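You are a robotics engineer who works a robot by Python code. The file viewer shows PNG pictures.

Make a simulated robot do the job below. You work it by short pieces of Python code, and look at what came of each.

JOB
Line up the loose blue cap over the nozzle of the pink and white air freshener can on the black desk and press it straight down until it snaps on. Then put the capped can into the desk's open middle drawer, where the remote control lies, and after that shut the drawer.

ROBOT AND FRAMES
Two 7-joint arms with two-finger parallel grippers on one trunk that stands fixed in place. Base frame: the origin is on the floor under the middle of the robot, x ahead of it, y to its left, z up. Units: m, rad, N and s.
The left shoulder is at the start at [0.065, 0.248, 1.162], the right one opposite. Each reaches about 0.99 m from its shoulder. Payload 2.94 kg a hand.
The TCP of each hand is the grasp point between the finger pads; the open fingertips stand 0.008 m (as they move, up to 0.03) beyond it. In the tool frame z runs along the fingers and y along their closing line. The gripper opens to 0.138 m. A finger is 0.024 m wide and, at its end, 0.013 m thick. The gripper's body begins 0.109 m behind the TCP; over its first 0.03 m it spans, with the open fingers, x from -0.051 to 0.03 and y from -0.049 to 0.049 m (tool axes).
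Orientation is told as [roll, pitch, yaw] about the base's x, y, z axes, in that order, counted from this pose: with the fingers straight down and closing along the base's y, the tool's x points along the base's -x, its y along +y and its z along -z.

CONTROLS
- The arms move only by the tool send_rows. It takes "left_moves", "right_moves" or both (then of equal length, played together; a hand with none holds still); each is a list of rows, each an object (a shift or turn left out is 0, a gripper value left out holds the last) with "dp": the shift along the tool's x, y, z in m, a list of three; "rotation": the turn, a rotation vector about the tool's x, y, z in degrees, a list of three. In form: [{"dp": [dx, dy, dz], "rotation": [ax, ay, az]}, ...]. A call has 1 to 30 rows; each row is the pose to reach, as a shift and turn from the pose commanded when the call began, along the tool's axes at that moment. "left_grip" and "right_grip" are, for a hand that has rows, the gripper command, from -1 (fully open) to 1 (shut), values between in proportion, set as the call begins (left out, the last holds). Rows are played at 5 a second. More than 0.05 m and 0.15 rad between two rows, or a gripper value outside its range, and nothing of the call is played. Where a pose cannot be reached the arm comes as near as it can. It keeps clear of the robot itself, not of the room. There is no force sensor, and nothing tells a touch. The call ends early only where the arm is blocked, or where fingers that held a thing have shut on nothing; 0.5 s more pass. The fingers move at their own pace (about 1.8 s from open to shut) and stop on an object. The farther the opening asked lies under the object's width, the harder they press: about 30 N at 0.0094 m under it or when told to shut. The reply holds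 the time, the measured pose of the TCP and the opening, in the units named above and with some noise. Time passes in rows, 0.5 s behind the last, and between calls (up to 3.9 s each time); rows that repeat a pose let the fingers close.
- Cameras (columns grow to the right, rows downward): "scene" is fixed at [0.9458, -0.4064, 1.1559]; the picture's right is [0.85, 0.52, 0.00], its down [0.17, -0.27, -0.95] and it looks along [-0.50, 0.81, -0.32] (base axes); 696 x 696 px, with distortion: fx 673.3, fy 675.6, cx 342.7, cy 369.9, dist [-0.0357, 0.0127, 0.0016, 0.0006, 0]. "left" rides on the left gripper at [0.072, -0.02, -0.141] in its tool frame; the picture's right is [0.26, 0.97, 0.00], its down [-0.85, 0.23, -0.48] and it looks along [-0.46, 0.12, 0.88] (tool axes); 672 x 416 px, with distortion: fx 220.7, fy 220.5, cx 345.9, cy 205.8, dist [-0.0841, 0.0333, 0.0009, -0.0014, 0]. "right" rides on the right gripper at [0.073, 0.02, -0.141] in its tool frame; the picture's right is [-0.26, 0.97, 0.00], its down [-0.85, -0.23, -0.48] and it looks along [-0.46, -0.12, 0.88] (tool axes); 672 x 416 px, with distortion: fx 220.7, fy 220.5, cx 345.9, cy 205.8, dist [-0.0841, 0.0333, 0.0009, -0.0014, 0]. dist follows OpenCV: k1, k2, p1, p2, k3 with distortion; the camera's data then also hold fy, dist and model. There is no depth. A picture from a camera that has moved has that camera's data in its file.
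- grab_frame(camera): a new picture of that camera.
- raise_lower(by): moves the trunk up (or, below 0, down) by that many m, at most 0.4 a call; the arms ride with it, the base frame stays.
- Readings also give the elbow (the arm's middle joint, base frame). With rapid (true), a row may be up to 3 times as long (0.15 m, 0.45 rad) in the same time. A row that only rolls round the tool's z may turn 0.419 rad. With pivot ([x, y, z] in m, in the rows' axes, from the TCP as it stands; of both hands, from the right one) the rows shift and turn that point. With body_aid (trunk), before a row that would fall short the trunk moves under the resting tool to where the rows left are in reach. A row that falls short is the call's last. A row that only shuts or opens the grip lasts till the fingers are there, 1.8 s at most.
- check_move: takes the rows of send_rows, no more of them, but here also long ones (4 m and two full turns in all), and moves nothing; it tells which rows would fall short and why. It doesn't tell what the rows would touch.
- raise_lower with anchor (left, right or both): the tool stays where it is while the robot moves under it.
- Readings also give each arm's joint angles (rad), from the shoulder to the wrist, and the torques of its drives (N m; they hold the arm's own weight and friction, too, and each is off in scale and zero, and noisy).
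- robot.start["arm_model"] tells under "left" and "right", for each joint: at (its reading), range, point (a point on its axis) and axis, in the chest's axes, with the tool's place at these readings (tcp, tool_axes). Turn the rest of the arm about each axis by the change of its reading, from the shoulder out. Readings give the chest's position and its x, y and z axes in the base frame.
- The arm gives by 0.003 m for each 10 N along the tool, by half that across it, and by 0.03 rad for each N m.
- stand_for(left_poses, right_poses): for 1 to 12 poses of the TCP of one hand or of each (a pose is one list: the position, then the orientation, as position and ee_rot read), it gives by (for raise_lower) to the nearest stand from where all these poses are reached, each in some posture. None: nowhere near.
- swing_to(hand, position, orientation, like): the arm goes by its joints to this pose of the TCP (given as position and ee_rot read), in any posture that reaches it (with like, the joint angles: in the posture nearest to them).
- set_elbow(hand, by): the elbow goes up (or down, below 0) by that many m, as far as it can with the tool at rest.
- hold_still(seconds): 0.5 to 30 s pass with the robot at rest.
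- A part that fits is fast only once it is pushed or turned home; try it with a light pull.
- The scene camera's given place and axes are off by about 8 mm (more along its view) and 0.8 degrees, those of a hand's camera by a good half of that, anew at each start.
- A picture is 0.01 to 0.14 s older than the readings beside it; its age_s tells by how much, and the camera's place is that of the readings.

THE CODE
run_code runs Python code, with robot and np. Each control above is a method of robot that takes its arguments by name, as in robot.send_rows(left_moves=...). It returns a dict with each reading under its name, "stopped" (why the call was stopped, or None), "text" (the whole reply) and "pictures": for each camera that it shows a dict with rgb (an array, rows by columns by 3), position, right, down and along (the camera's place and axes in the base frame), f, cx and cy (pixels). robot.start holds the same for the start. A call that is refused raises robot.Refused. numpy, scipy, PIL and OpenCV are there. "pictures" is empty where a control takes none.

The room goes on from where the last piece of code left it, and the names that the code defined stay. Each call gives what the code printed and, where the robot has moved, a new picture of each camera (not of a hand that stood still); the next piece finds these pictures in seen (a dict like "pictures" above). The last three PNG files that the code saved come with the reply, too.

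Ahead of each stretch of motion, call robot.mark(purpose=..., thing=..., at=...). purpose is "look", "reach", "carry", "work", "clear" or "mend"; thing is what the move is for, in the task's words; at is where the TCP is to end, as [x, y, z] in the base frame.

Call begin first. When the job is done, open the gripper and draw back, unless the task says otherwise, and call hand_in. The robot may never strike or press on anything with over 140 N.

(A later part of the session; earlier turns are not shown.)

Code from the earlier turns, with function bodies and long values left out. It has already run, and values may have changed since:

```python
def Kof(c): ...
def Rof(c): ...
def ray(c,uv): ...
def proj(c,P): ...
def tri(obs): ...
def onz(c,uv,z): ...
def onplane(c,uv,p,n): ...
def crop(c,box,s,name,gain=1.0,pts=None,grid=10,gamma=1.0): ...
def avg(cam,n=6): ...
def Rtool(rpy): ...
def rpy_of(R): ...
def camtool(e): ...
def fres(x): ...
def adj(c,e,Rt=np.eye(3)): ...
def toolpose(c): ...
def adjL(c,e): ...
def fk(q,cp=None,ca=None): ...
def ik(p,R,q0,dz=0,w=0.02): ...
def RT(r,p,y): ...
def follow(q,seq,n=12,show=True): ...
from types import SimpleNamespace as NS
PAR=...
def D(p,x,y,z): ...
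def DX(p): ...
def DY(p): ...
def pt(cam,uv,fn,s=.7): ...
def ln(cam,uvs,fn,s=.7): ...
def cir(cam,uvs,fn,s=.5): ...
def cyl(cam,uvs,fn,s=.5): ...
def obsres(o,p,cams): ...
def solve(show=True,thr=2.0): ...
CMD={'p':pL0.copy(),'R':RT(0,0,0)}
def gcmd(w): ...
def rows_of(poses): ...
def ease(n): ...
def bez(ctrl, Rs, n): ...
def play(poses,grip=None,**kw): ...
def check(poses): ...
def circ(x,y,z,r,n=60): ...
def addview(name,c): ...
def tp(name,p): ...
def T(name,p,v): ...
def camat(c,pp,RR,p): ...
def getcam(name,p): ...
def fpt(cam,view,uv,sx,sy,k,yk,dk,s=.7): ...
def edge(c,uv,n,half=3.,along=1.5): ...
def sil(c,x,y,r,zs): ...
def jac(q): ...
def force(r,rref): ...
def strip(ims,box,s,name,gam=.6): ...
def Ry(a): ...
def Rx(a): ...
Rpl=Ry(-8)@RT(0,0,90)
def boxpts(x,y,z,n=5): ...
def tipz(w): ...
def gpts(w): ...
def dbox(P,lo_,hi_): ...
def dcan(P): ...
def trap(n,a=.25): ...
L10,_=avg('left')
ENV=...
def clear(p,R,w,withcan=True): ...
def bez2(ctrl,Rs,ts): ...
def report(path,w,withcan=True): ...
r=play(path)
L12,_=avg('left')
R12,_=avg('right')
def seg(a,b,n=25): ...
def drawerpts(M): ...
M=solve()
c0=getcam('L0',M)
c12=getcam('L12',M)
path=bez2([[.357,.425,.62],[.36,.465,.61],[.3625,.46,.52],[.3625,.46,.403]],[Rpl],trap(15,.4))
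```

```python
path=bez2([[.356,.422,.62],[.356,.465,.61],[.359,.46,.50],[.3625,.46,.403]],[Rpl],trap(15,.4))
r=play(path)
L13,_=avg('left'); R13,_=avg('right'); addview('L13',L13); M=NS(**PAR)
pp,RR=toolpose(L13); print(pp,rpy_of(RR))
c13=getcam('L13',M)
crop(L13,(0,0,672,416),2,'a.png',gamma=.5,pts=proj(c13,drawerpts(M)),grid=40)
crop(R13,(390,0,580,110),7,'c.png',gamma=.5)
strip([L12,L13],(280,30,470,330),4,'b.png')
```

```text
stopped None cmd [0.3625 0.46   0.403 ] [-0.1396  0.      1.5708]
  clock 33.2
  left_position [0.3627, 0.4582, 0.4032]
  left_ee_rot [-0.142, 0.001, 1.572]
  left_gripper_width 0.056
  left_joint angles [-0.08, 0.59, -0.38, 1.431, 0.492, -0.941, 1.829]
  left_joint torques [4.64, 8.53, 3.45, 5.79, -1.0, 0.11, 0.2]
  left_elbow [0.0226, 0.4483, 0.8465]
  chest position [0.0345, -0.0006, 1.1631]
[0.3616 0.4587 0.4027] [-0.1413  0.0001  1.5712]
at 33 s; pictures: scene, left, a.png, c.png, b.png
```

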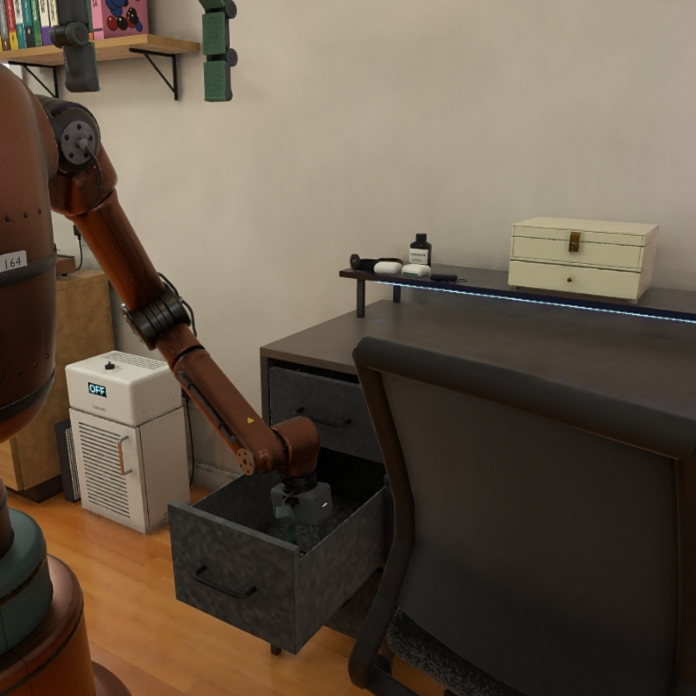

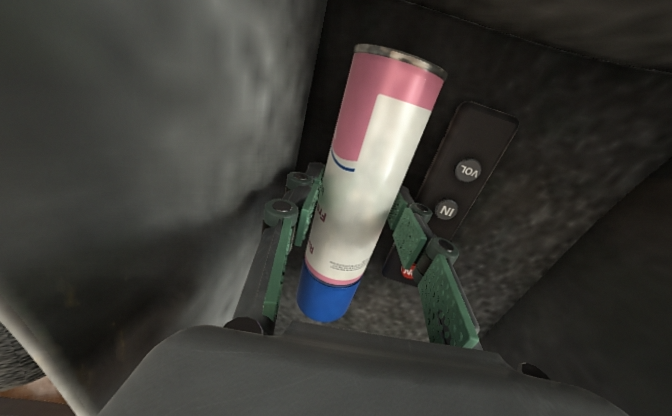

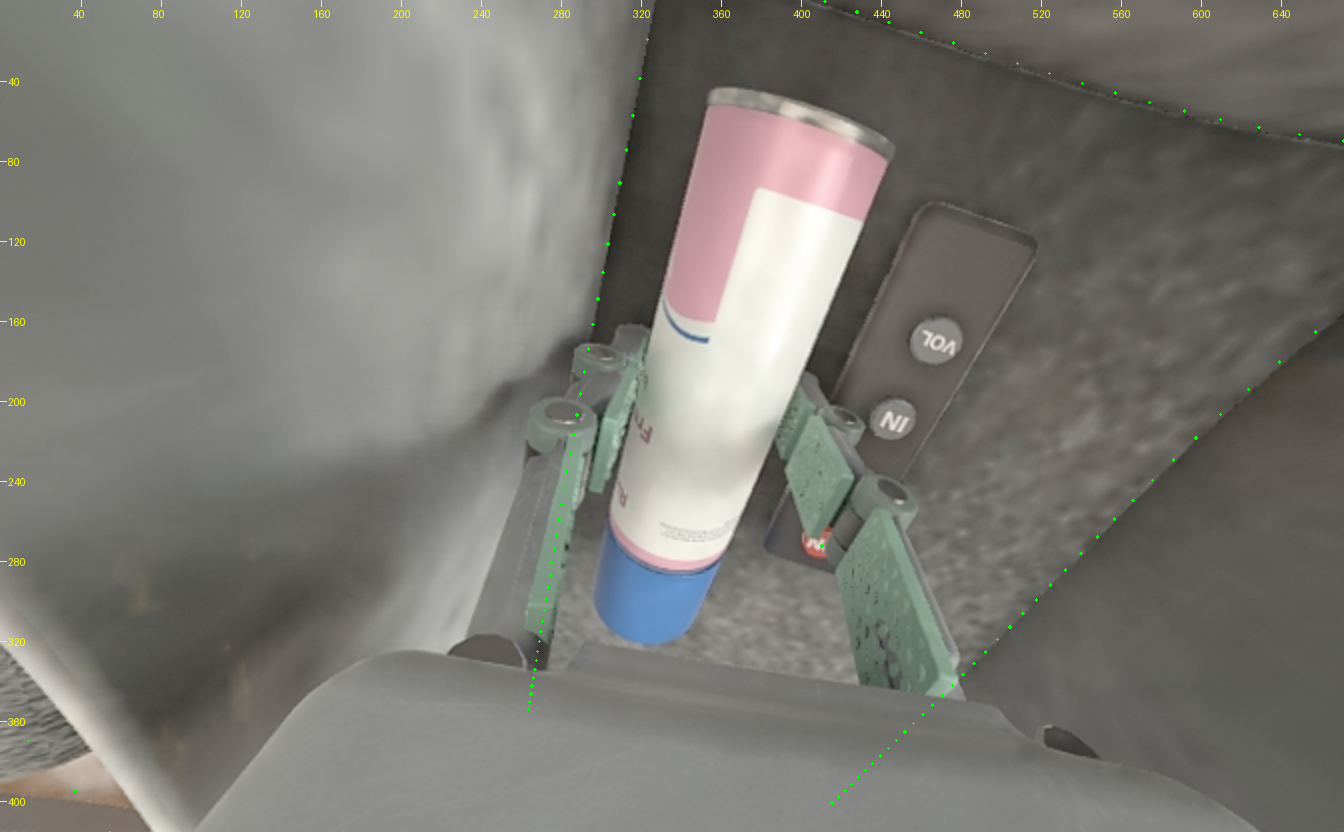

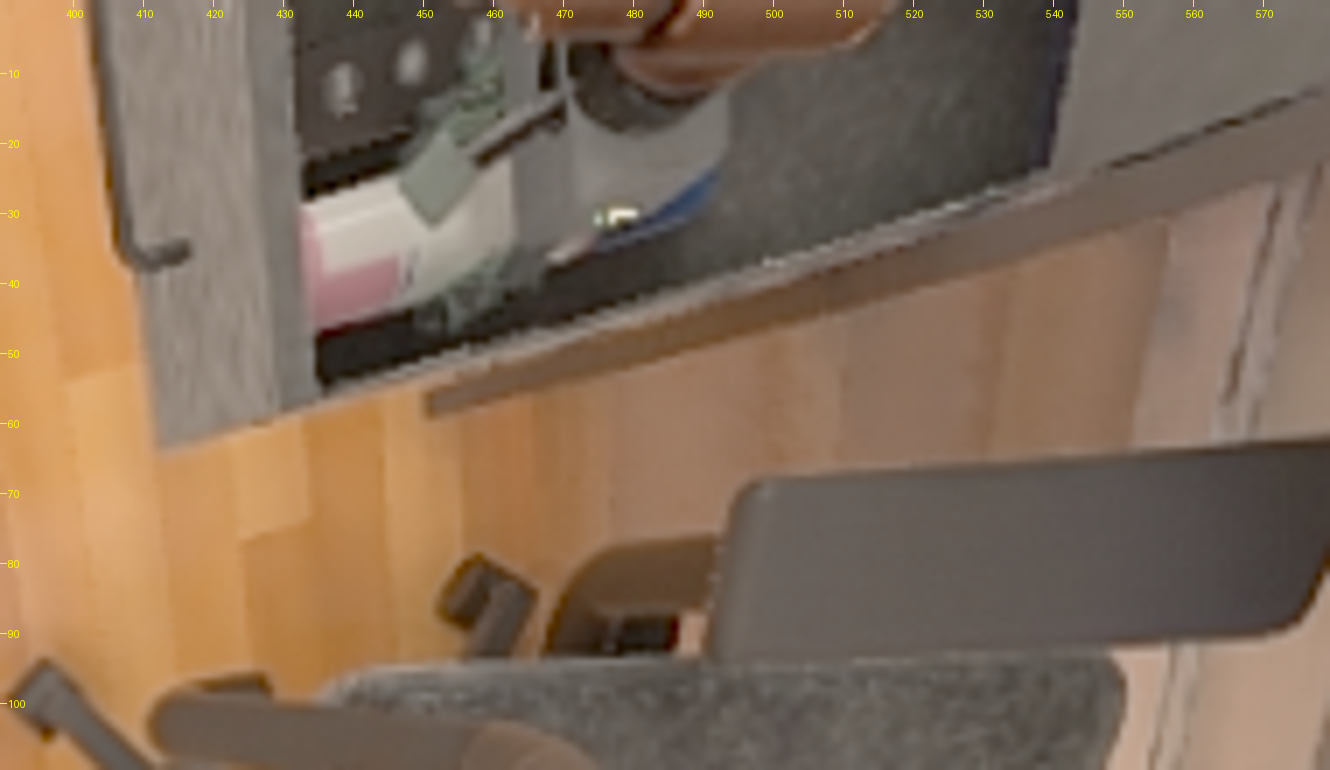

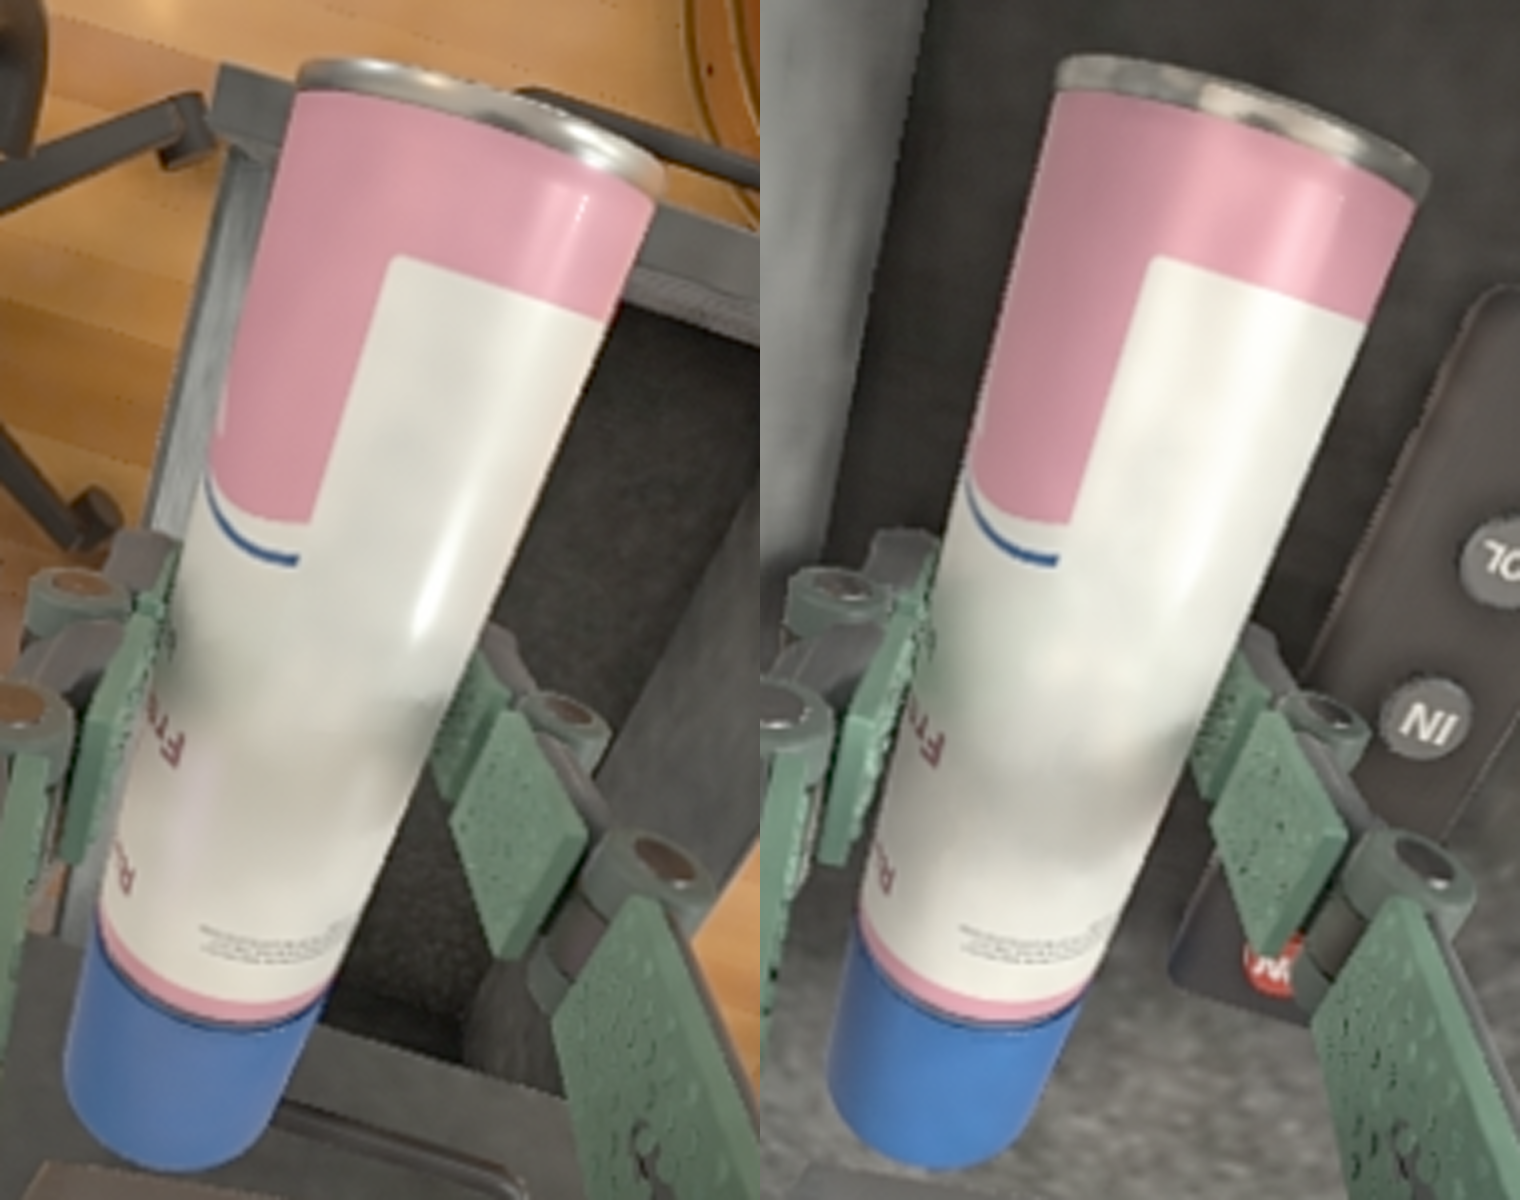

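```python
Lg=dict(L13); Lg['rgb']=(np.clip(L13['rgb']/255,0,1)**.5*255)
crop(L13,(450,140,672,360),5,'a.png',gain=2.5,gamma=.6,pts=proj(c13,drawerpts(M)),grid=20)
crop(L13,(280,0,672,170),4,'b.png',gain=2.5,gamma=.6,pts=proj(c13,drawerpts(M)),grid=20)
c0=getcam('L0',M); cR=getcam('R0',M)
print('VOL',tri([(c0,(318.5,56.3)),(c13,(467.3,169.7)),(cR,(438,12))]))
print('IN',tri([(c0,(328,59.2)),(c13,(445.5,209)),(cR,(448.3,8.5))]))
```

```text
VOL (array([0.2914, 0.4174, 0.3799]), [0.00029041279664876024, 0.00043617799095822574, 0.0002821280049545622])
IN (array([0.2915, 0.4518, 0.3806]), [0.0001353517058796526, 0.0005587275759469304, 0.0005835380967614934])
at 33 s; pictures: a.png, b.png
```

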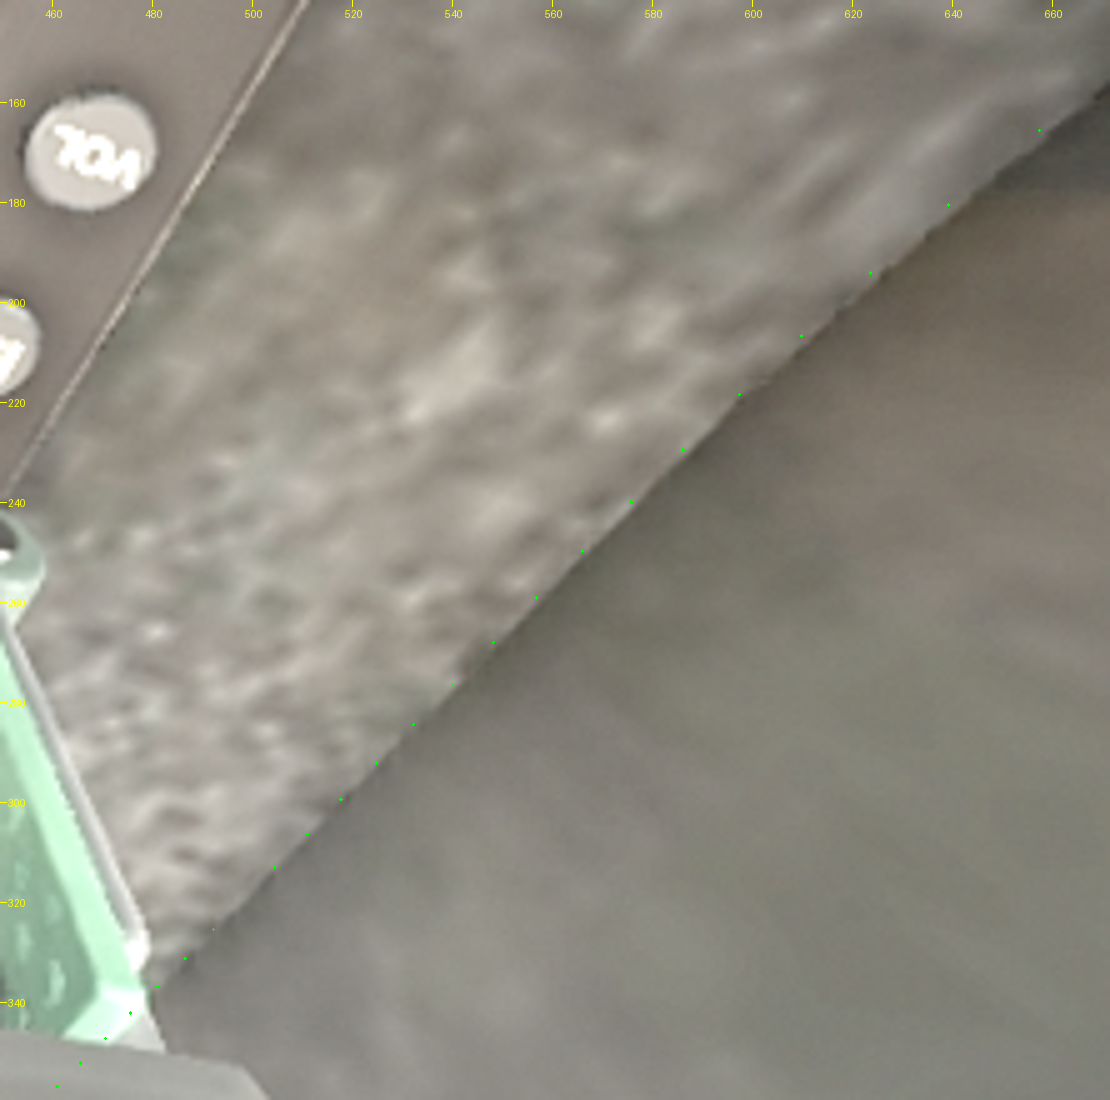

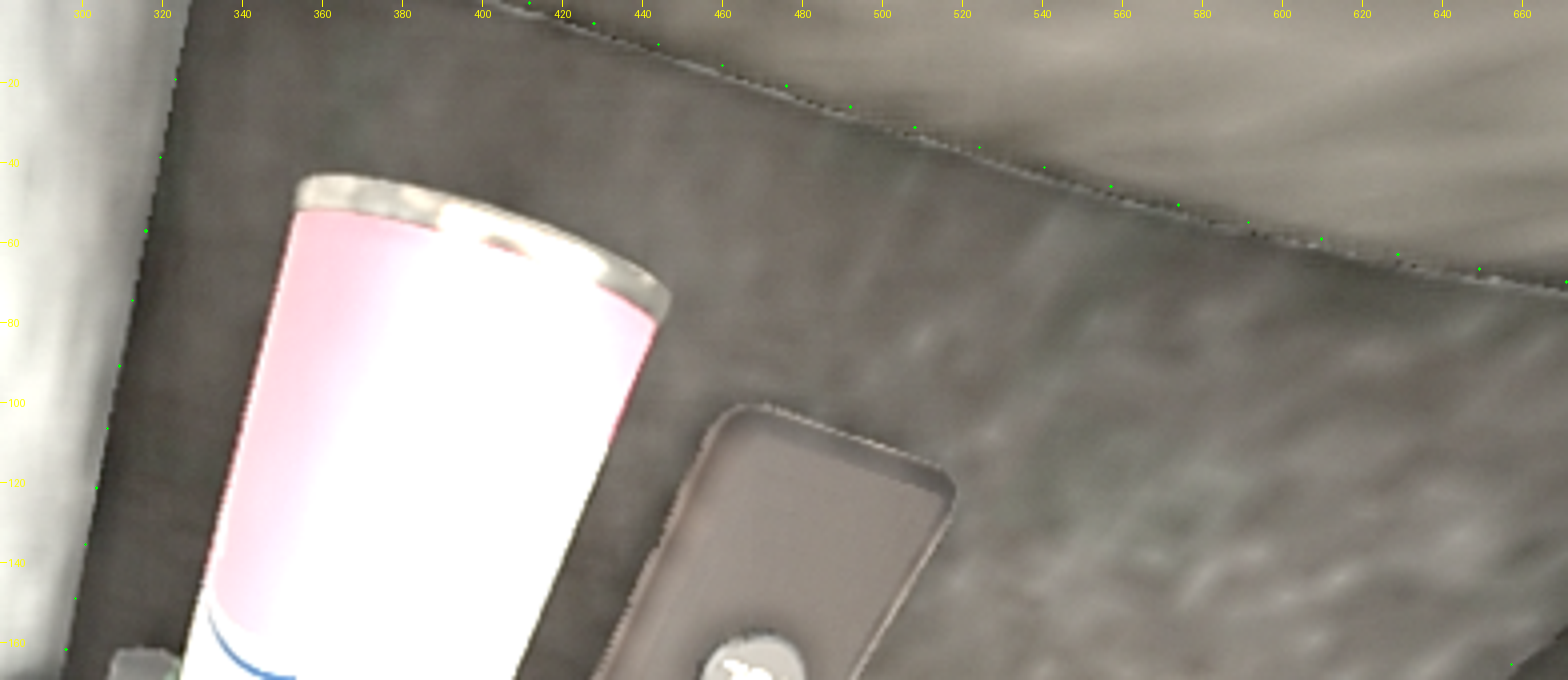

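```python
robot.mark(purpose='clear',thing='capped can in the drawer',at=[.34,.44,.60])
r=play([(CMD['p'],CMD['R'])],gcmd(.067))
L14,_=avg('left'); strip([L13,L14],(260,30,520,330),3,'b.png')
Rp0=Rx(25)@RT(0,0,90)
p=CMD['p']
path=bez2([p+[-.004,0,.11],p+[-.01,0,.22],[.33,.42,.68],[.29,.25,.69],[.29,.25,.60],[.29,.265,.535]],[Rpl,Rpl,Rx(8)@RT(0,0,90),Rp0],trap(19,.25))
report(path,.067,False); check(path);
```

```text
stopped None cmd [0.3625 0.46   0.403 ] [-0.1396  0.      1.5708]
  clock 33.7
  left_position [0.3622, 0.4583, 0.4012]
  left_ee_rot [-0.139, 0.0, 1.571]
  left_gripper_width 0.0671
  left_joint angles [-0.079, 0.588, -0.38, 1.426, 0.492, -0.937, 1.827]
  left_joint torques [3.56, 8.36, 3.95, 5.48, -1.05, 0.02, 0.2]
  left_elbow [0.0232, 0.4459, 0.8418]
  chest position [0.0346, -0.0006, 1.163]
[0.362 0.46  0.41 ] 0.007 0.0 [-0.09  0.6  -0.37  1.46  0.5  -0.96  1.83] 0.0 wr [0.33 0.46 0.66] [(0.004, 'fing', 'wallp'), (0.005, 'fing', 'remote')]
[0.361 0.46  0.43 ] 0.02 0.0 [-0.11  0.62 -0.36  1.54  0.5  -1.    1.85] 0.0 wr [0.33 0.46 0.68] [(0.004, 'fing', 'wallp'), (0.012, 'fing', 'remote')]
[0.36  0.459 0.461] 0.031 0.0 [-0.15  0.66 -0.33  1.65  0.51 -1.07  1.88] 0.0 wr [0.32 0.46 0.72] [(0.006, 'fing', 'wallp'), (0.042, 'fing', 'remote')]
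[0.358 0.457 0.497] 0.037 0.002 [-0.18  0.7  -0.3   1.78  0.52 -1.15  1.91] 0.0 wr [0.32 0.46 0.75] [(0.008, 'fing', 'wallp'), (0.066, 'body', 'hand')]
[0.354 0.452 0.534] 0.037 0.004 [-0.22  0.73 -0.27  1.9   0.53 -1.24  1.95] 0.0 wr [0.32 0.45 0.79] [(0.015, 'fing', 'wallp'), (0.072, 'body', 'hand')]
[0.349 0.443 0.567] 0.034 0.008 [-0.24  0.75 -0.25  2.01  0.53 -1.32  1.99] 0.0 wr [0.32 0.44 0.82] [(0.027, 'fing', 'wallp'), (0.077, 'fing', 'arm')]
[0.343 0.429 0.595] 0.032 0.012 [-0.26  0.76 -0.25  2.11  0.52 -1.4   2.04] 0.0 wr [0.31 0.42 0.85] [(0.052, 'fing', 'wallp'), (0.084, 'fing', 'arm')]
[0.336 0.41  0.617] 0.03 0.016 [-0.26  0.76 -0.26  2.2   0.5  -1.48  2.09] 0.0 wr [0.31 0.4  0.87] [(0.075, 'fing', 'front'), (0.075, 'fing', 'wallp')]
[0.329 0.388 0.633] 0.029 0.021 [-0.25  0.75 -0.3   2.27  0.46 -1.57  2.15] 0.0 wr [0.3  0.37 0.89] [(0.066, 'fing', 'front'), (0.092, 'fing', 'wallp')]
[0.321 0.363 0.643] 0.028 0.027 [-0.23  0.72 -0.36  2.33  0.4  -1.65  2.2 ] 0.0 wr [0.3  0.34 0.9 ] [(0.061, 'fing', 'front'), (0.104, 'fing', 'wallp')]
[0.313 0.337 0.646] 0.027 0.032 [-0.2   0.68 -0.44  2.35  0.32 -1.73  2.26] 0.0 wr [0.29 0.31 0.9 ] [(0.06, 'fing', 'front'), (0.11, 'fing', 'wallp')]
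[0.306 0.312 0.642] 0.026 0.038 [-0.17  0.64 -0.54  2.35  0.24 -1.8   2.3 ] 0.0 wr [0.29 0.28 0.9 ] [(0.057, 'fing', 'front'), (0.112, 'fing', 'wallp')]
[0.3   0.29  0.632] 0.025 0.044 [-0.13  0.59 -0.63  2.31  0.16 -1.85  2.34] 0.0 wr [0.29 0.24 0.88] [(0.05, 'fing', 'front'), (0.111, 'fing', 'wallp')]
[0.295 0.274 0.615] 0.024 0.05 [-0.11  0.55 -0.71  2.25  0.09 -1.87  2.38] 0.0 wr [0.29 0.22 0.87] [(0.041, 'fing', 'front'), (0.108, 'fing', 'wallp')]
[0.292 0.264 0.594] 0.024 0.056 [-0.08  0.51 -0.78  2.17  0.03 -1.87  2.41] 0.0 wr [0.29 0.19 0.84] [(0.033, 'fing', 'front'), (0.103, 'fing', 'wallp')]
[0.29  0.261 0.571] 0.023 0.058 [-0.06  0.48 -0.82  2.07 -0.02 -1.86  2.43] 0.0 wr [0.29 0.18 0.81] [(0.031, 'fing', 'front'), (0.096, 'fing', 'wallm')]
[0.29  0.262 0.552] 0.019 0.051 [-0.04  0.47 -0.86  1.99 -0.06 -1.84  2.46] 0.0 wr [0.29 0.16 0.79] [(0.029, 'fing', 'front'), (0.092, 'fing', 'wallm')]
[0.29  0.264 0.539] 0.013 0.035 [-0.03  0.45 -0.88  1.93 -0.08 -1.83  2.47] 0.0 wr [0.29 0.16 0.77] [(0.026, 'fing', 'front'), (0.091, 'fing', 'wallm')]
[0.29  0.265 0.535] 0.004 0.012 [-0.03  0.45 -0.89  1.91 -0.09 -1.83  2.48] 0.0 wr [0.29 0.16 0.77] [(0.025, 'fing', 'front'), (0.09, 'fing', 'wallm')]
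every row is in reach
at 34 s; pictures: scene, left, b.png
```

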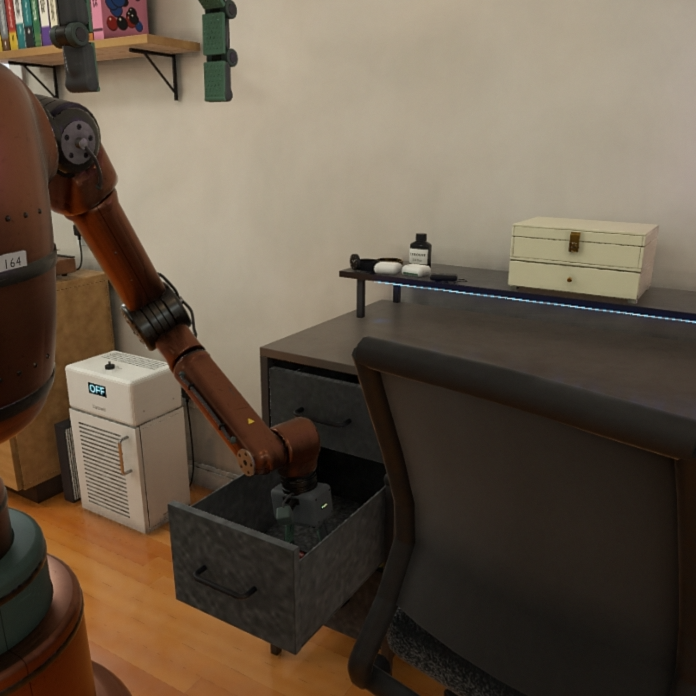

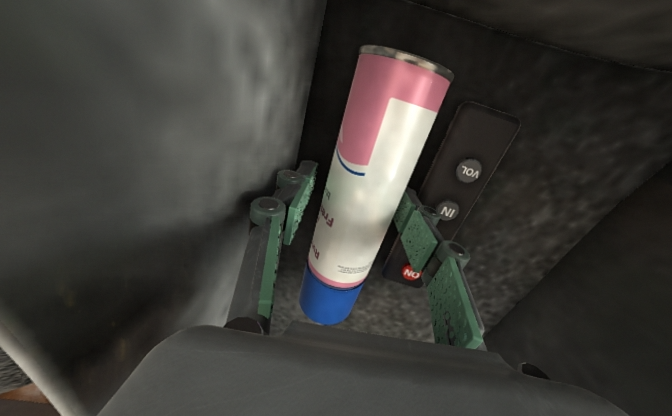

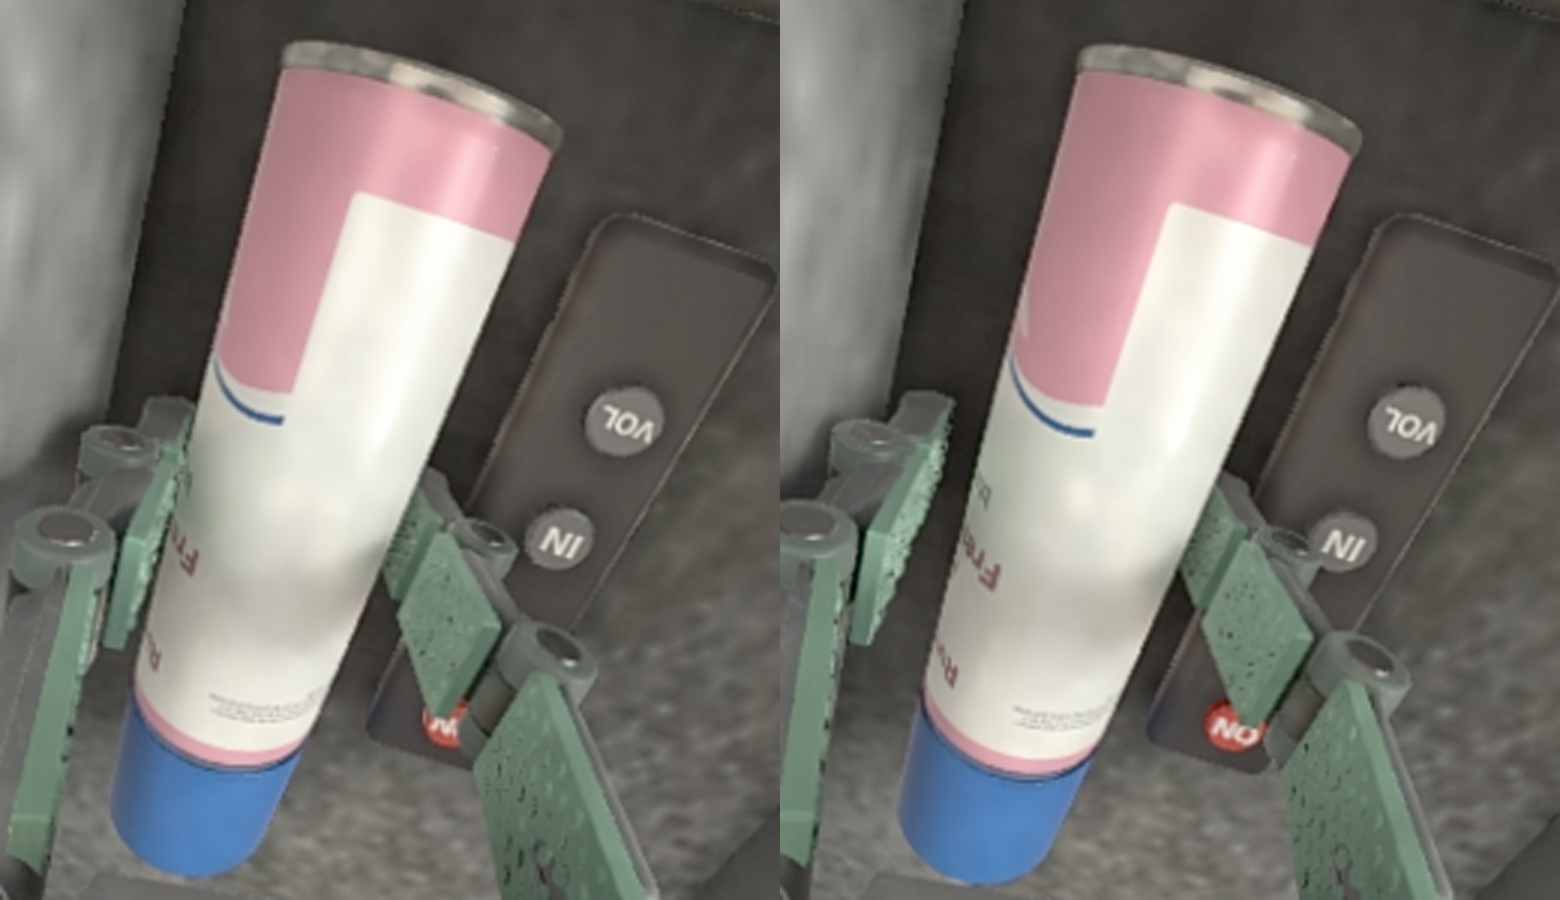

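```python
p=CMD['p']
path=bez2([p+[-.014,0,.10],[.335,.455,.59],[.325,.40,.615]],[Rpl,Rpl,Ry(-5)@RT(0,0,90)],trap(9,.35))
report(path,.067,False)
robot.mark(purpose='clear',thing='capped can in the drawer',at=[.325,.40,.615])
r=play(path)
L15,_=avg('left'); crop(L15,(200,20,620,360),3,'a.png',gamma=.55,grid=40)
```

```text
[0.361 0.46  0.414] 0.011 0.0 [-0.1   0.6  -0.37  1.47  0.5  -0.97  1.84] 0.0 wr [0.33 0.46 0.67] [(0.004, 'fing', 'remote'), (0.005, 'fing', 'wallp')]
[0.357 0.46  0.443] 0.03 0.0 [-0.14  0.64 -0.35  1.59  0.5  -1.03  1.86] 0.0 wr [0.32 0.46 0.7 ] [(0.009, 'fing', 'wallp'), (0.025, 'fing', 'remote')]
[0.351 0.458 0.482] 0.039 0.001 [-0.19  0.68 -0.31  1.74  0.51 -1.11  1.9 ] 0.0 wr [0.32 0.46 0.74] [(0.015, 'fing', 'wallp'), (0.064, 'fing', 'remote')]
[0.345 0.454 0.52 ] 0.038 0.003 [-0.23  0.72 -0.28  1.87  0.52 -1.2   1.93] 0.0 wr [0.31 0.45 0.77] [(0.021, 'fing', 'wallp'), (0.069, 'body', 'hand')]
[0.339 0.447 0.553] 0.034 0.006 [-0.26  0.75 -0.25  1.99  0.54 -1.27  1.97] 0.0 wr [0.31 0.45 0.81] [(0.03, 'fing', 'wallp'), (0.078, 'body', 'hand')]
[0.334 0.435 0.581] 0.03 0.01 [-0.28  0.77 -0.24  2.08  0.55 -1.35  2.01] 0.0 wr [0.3  0.44 0.84] [(0.047, 'fing', 'wallp'), (0.092, 'fing', 'arm')]
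[0.329 0.42  0.601] 0.026 0.014 [-0.28  0.77 -0.24  2.16  0.55 -1.42  2.05] 0.0 wr [0.3  0.42 0.86] [(0.065, 'fing', 'wallp'), (0.079, 'fing', 'front')]
[0.326 0.406 0.612] 0.018 0.013 [-0.28  0.77 -0.25  2.2   0.54 -1.47  2.08] 0.0 wr [0.3  0.41 0.87] [(0.069, 'fing', 'front'), (0.076, 'fing', 'wallp')]
[0.325 0.4   0.615] 0.007 0.006 [-0.27  0.76 -0.26  2.22  0.54 -1.49  2.09] 0.0 wr [0.3  0.4  0.87] [(0.065, 'fing', 'front'), (0.078, 'fing', 'wallp')]
stopped None cmd [0.325 0.4   0.615] [-0.0873  0.      1.5708]
  clock 36.3
  left_position [0.3234, 0.3971, 0.6147]
  left_ee_rot [-0.088, 0.001, 1.573]
  left_gripper_width 0.0671
  left_joint angles [-0.271, 0.761, -0.265, 2.218, 0.532, -1.492, 2.1]
  left_joint torques [2.02, 8.46, 5.04, 6.84, -1.11, -0.16, 0.04]
  left_elbow [-0.0384, 0.5011, 0.8949]
  chest position [0.0352, -0.0001, 1.1628]
at 36 s; pictures: scene, left, a.png
```

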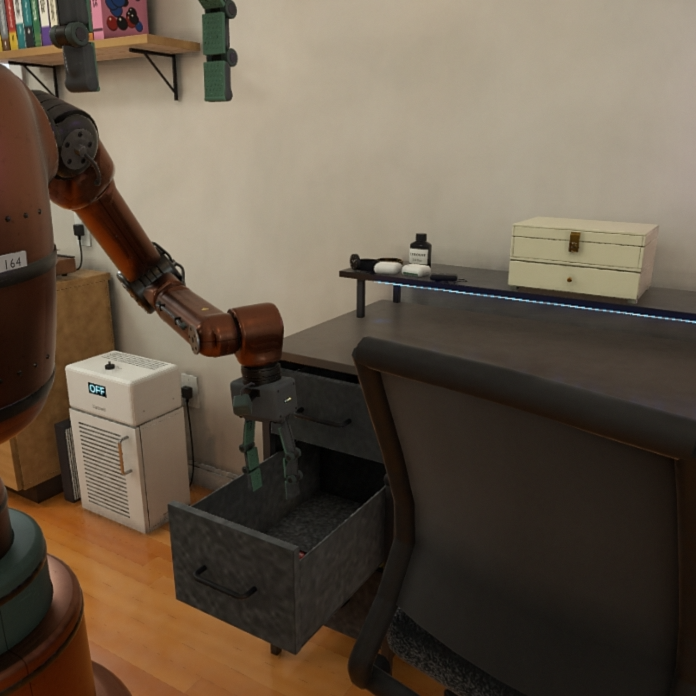

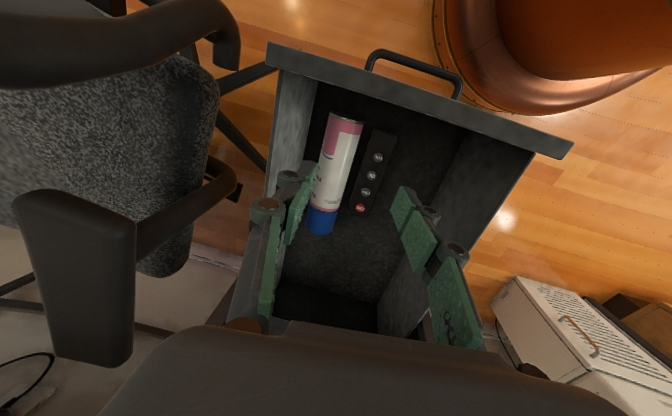

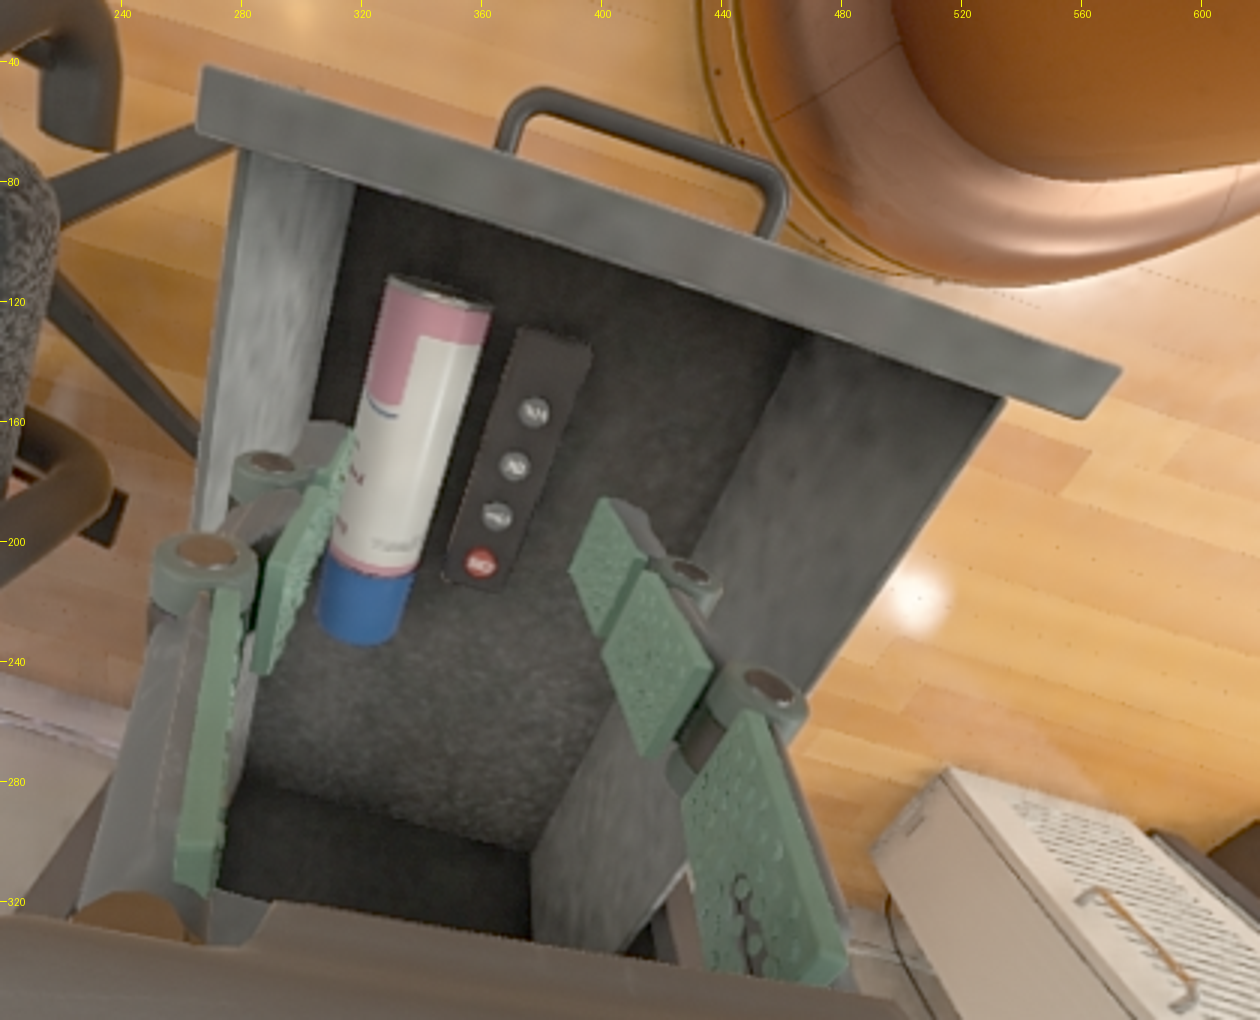

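```python
EDGE=np.array([-.012,0,.0275])
def pushpose(y,tilt): R=Rx(tilt)@RT(0,0,90); return np.array([.291,y,.512])-R@EDGE,R
pe,Re=pushpose(.297,25)
path=bez2([[.31,.33,.635],[.291,.245,.64],[.291,.25,.55],pe],[Rx(5)@RT(0,0,90),Re],trap(10,.35))
report(path,.067,False); ck=check(path)
if 'every row' in ck['text'] and min(clear(p,R,.067,False)[0][0] for p,R in path)>.012:
    robot.mark(purpose='reach',thing='middle drawer front',at=[float(v) for v in pe])
    r=play(path)
    path=[pushpose(.297+(.614-.297)*t,25+20*t) for t in trap(20,.35)]
    ENVs=dict(ENV); ENV=dict(desk=ENVs['desk'],hand=ENVs['hand'],chair=ENVs['chair'],arm=ENVs['arm'])
    report(path,.067,False); check(path)
```

```text
[0.323 0.392 0.617] 0.009 0.007 [-0.26  0.76 -0.28  2.23  0.52 -1.51  2.11] 0.0 wr [0.3  0.39 0.87] [(0.059, 'fing', 'front'), (0.081, 'fing', 'wallp')]
[0.318 0.368 0.622] 0.025 0.022 [-0.24  0.73 -0.34  2.27  0.47 -1.58  2.17] 0.0 wr [0.3  0.36 0.88] [(0.045, 'fing', 'front'), (0.088, 'fing', 'wallp')]
[0.311 0.335 0.625] 0.034 0.036 [-0.21  0.68 -0.43  2.3   0.38 -1.67  2.23] 0.0 wr [0.3  0.32 0.88] [(0.04, 'fing', 'front'), (0.094, 'fing', 'wallp')]
[0.304 0.303 0.621] 0.033 0.047 [-0.17  0.62 -0.54  2.3   0.27 -1.75  2.29] 0.0 wr [0.29 0.28 0.88] [(0.038, 'fing', 'front'), (0.098, 'fing', 'wallp')]
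[0.298 0.279 0.608] 0.028 0.055 [-0.13  0.57 -0.64  2.25  0.17 -1.8   2.34] 0.0 wr [0.29 0.24 0.86] [(0.032, 'fing', 'front'), (0.099, 'fing', 'wallp')]
[0.294 0.265 0.588] 0.025 0.064 [-0.1   0.52 -0.73  2.17  0.08 -1.81  2.38] 0.0 wr [0.29 0.21 0.84] [(0.031, 'fing', 'front'), (0.099, 'fing', 'wallp')]
[0.292 0.261 0.564] 0.024 0.073 [-0.08  0.49 -0.79  2.08  0.01 -1.81  2.41] 0.0 wr [0.29 0.19 0.81] [(0.032, 'fing', 'front'), (0.096, 'fing', 'wallp')]
[0.291 0.265 0.545] 0.02 0.073 [-0.06  0.47 -0.83  1.98 -0.04 -1.8   2.44] 0.0 wr [0.29 0.17 0.79] [(0.026, 'fing', 'front'), (0.092, 'fing', 'wallm')]
[0.291 0.272 0.534] 0.012 0.055 [-0.04  0.46 -0.86  1.93 -0.07 -1.81  2.46] 0.0 wr [0.29 0.17 0.77] [(0.018, 'fing', 'front'), (0.088, 'fing', 'wallm')]
[0.291 0.275 0.532] 0.004 0.02 [-0.04  0.46 -0.87  1.91 -0.08 -1.81  2.46] 0.0 wr [0.29 0.17 0.76] [(0.015, 'fing', 'front'), (0.086, 'fing', 'wallm')]
every row is in reach
stopped None cmd [0.291  0.2745 0.5319] [ 0.     -0.4363  1.5708]
  clock 38.9
  left_position [0.2907, 0.2726, 0.5316]
  left_ee_rot [0.005, -0.435, 1.571]
  left_gripper_width 0.0671
  left_joint angles [-0.035, 0.459, -0.873, 1.909, -0.079, -1.813, 2.468]
  left_joint torques [3.65, 2.25, 1.27, 7.19, -1.48, -0.61, 0.16]
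  left_elbow [0.0289, 0.3954, 0.8126]
  chest position [0.0352, -0.0003, 1.1628]
[0.291 0.277 0.532] 0.002 0.003 [-0.04  0.47 -0.87  1.91 -0.08 -1.81  2.47] 0.0 wr [0.29 0.17 0.76] [(0.194, 'fing', 'chair'), (0.2, 'body', 'chair')]
[0.291 0.284 0.532] 0.007 0.008 [-0.04  0.48 -0.87  1.91 -0.08 -1.81  2.46] 0.0 wr [0.29 0.17 0.76] [(0.194, 'fing', 'chair'), (0.2, 'body', 'chair')]
[0.291 0.295 0.531] 0.011 0.012 [-0.04  0.49 -0.86  1.91 -0.08 -1.8   2.46] 0.0 wr [0.29 0.18 0.76] [(0.194, 'fing', 'chair'), (0.2, 'body', 'chair')]
[0.291 0.309 0.531] 0.015 0.017 [-0.05  0.52 -0.85  1.91 -0.08 -1.79  2.45] 0.0 wr [0.29 0.19 0.76] [(0.193, 'fing', 'arm'), (0.194, 'fing', 'chair')]
[0.291 0.327 0.53 ] 0.018 0.02 [-0.05  0.54 -0.84  1.9  -0.08 -1.78  2.45] 0.0 wr [0.29 0.2  0.76] [(0.181, 'fing', 'arm'), (0.194, 'fing', 'chair')]
[0.291 0.347 0.53 ] 0.02 0.022 [-0.06  0.57 -0.83  1.9  -0.07 -1.76  2.44] 0.0 wr [0.29 0.22 0.75] [(0.169, 'fing', 'arm'), (0.194, 'fing', 'chair')]
[0.291 0.367 0.529] 0.021 0.023 [-0.07  0.6  -0.81  1.89 -0.07 -1.75  2.44] 0.0 wr [0.29 0.23 0.75] [(0.157, 'fing', 'arm'), (0.185, 'body', 'arm')]
[0.291 0.388 0.529] 0.021 0.023 [-0.07  0.63 -0.8   1.88 -0.07 -1.73  2.43] 0.0 wr [0.29 0.25 0.75] [(0.148, 'fing', 'arm'), (0.174, 'body', 'arm')]
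[0.291 0.409 0.528] 0.021 0.023 [-0.08  0.65 -0.79  1.86 -0.07 -1.71  2.43] 0.0 wr [0.29 0.27 0.74] [(0.14, 'fing', 'arm'), (0.164, 'body', 'arm')]
[0.291 0.43  0.528] 0.021 0.023 [-0.09  0.68 -0.78  1.85 -0.07 -1.69  2.42] 0.0 wr [0.29 0.28 0.74] [(0.136, 'fing', 'arm'), (0.155, 'body', 'arm')]
[0.291 0.451 0.527] 0.021 0.023 [-0.09  0.71 -0.77  1.83 -0.07 -1.66  2.42] 0.0 wr [0.29 0.3  0.73] [(0.134, 'fing', 'arm'), (0.148, 'body', 'arm')]
[0.291 0.472 0.526] 0.021 0.023 [-0.1   0.73 -0.76  1.81 -0.07 -1.64  2.42] 0.0 wr [0.29 0.31 0.73] [(0.129, 'fing', 'desk'), (0.134, 'fing', 'arm')]
[0.291 0.493 0.526] 0.021 0.023 [-0.1   0.75 -0.75  1.78 -0.07 -1.62  2.42] 0.0 wr [0.29 0.33 0.73] [(0.111, 'fing', 'desk'), (0.117, 'body', 'hand')]
[0.291 0.513 0.525] 0.021 0.023 [-0.1   0.78 -0.74  1.76 -0.07 -1.59  2.41] 0.0 wr [0.29 0.35 0.72] [(0.095, 'fing', 'desk'), (0.099, 'body', 'hand')]
[0.291 0.533 0.525] 0.02 0.022 [-0.1   0.8  -0.74  1.73 -0.07 -1.57  2.41] 0.0 wr [0.29 0.36 0.72] [(0.079, 'fing', 'desk'), (0.082, 'body', 'hand')]
[0.291 0.551 0.524] 0.018 0.02 [-0.1   0.81 -0.73  1.7  -0.07 -1.54  2.41] 0.0 wr [0.29 0.38 0.71] [(0.065, 'fing', 'desk'), (0.067, 'body', 'hand')]
[0.291 0.566 0.524] 0.015 0.017 [-0.1   0.82 -0.73  1.68 -0.07 -1.52  2.41] 0.0 wr [0.29 0.39 0.71] [(0.054, 'body', 'hand'), (0.054, 'fing', 'desk')]
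[0.291 0.577 0.523] 0.011 0.012 [-0.1   0.83 -0.72  1.66 -0.07 -1.51  2.41] 0.0 wr [0.29 0.4  0.71] [(0.044, 'body', 'hand'), (0.047, 'fing', 'desk')]
[0.291 0.584 0.523] 0.007 0.008 [-0.1   0.84 -0.72  1.65 -0.07 -1.5   2.41] 0.0 wr [0.29 0.4  0.71] [(0.038, 'body', 'hand'), (0.042, 'fing', 'desk')]
[0.291 0.586 0.523] 0.002 0.003 [-0.1   0.84 -0.72  1.64 -0.07 -1.49  2.41] 0.0 wr [0.29 0.4  0.7 ] [(0.036, 'body', 'hand'), (0.041, 'fing', 'desk')]
every row is in reach
at 39 s; pictures: scene, left
```

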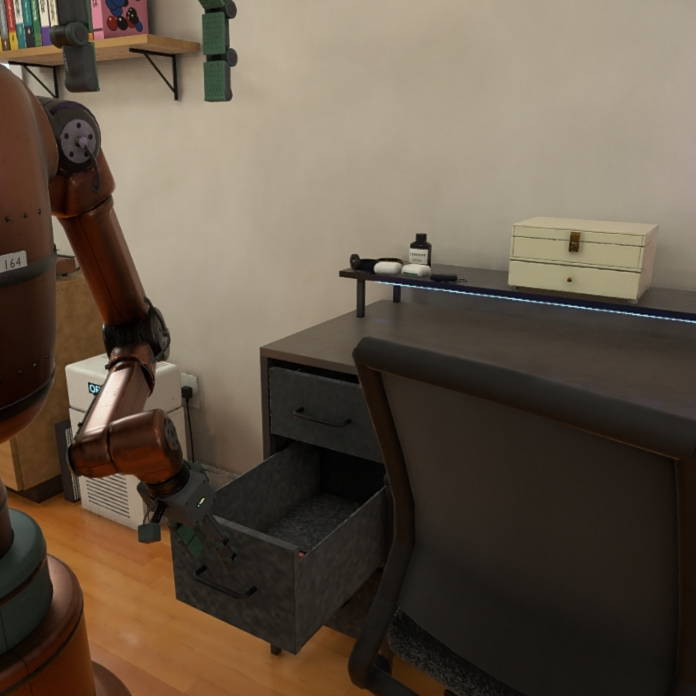

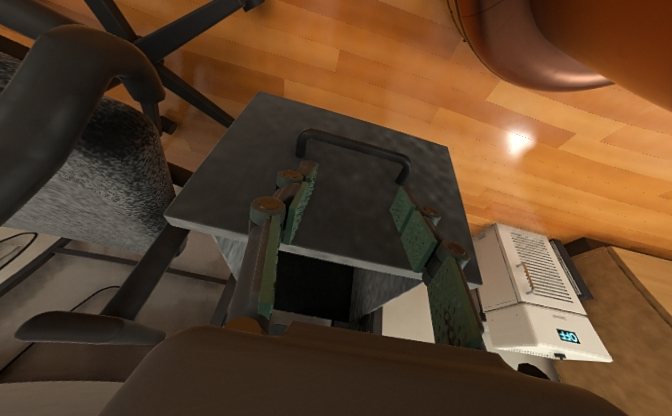

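```python
robot.mark(purpose='work',thing='middle drawer: push shut',at=[float(v) for v in path[-1][0]])
r=play(path)
L16,_=avg('left'); S16,_=avg('scene'); R16,_=avg('right')
pp,RR=toolpose(L16); print('edge',pp+RR@EDGE)
cS=getcam('S',M); c16=camat(L16,pp,RR,M)
def frontpts(y): return np.concatenate([seg(D(M,M.xf0,y,z),D(M,M.xf1,y,z),15) for z in (M.zf0,M.zf1)]+[seg(D(M,x,y,M.zf0),D(M,x,y,M.zf1),12) for x in (M.xf0,M.xf1)]+[[D(M,M.xh0,y,M.zh),D(M,M.xh1,y,M.zh)]])
crop(S16,(245,400,405,640),5,'a.png',gamma=.5,pts=proj(cS,frontpts(M.yt)),grid=20)
crop(L16,(120,60,540,340),3,'b.png',gamma=.55,pts=proj(c16,frontpts(M.yt)),grid=20)
```

```text
stopped None cmd [0.291  0.5861 0.523 ] [ 0.     -0.7854  1.5708]
  clock 43.3
  left_position [0.2899, 0.5833, 0.524]
  left_ee_rot [0.003, -0.783, 1.57]
  left_gripper_width 0.0671
  left_joint angles [-0.105, 0.84, -0.721, 1.651, -0.068, -1.499, 2.41]
  left_joint torques [1.97, 11.63, 5.22, 2.79, -1.83, -1.4, 0.14]
  left_elbow [0.0155, 0.5147, 0.8947]
  chest position [0.0352, -0.0003, 1.1627]
edge [0.2903 0.6112 0.5124]
at 43 s; pictures: scene, left, a.png, b.png
```

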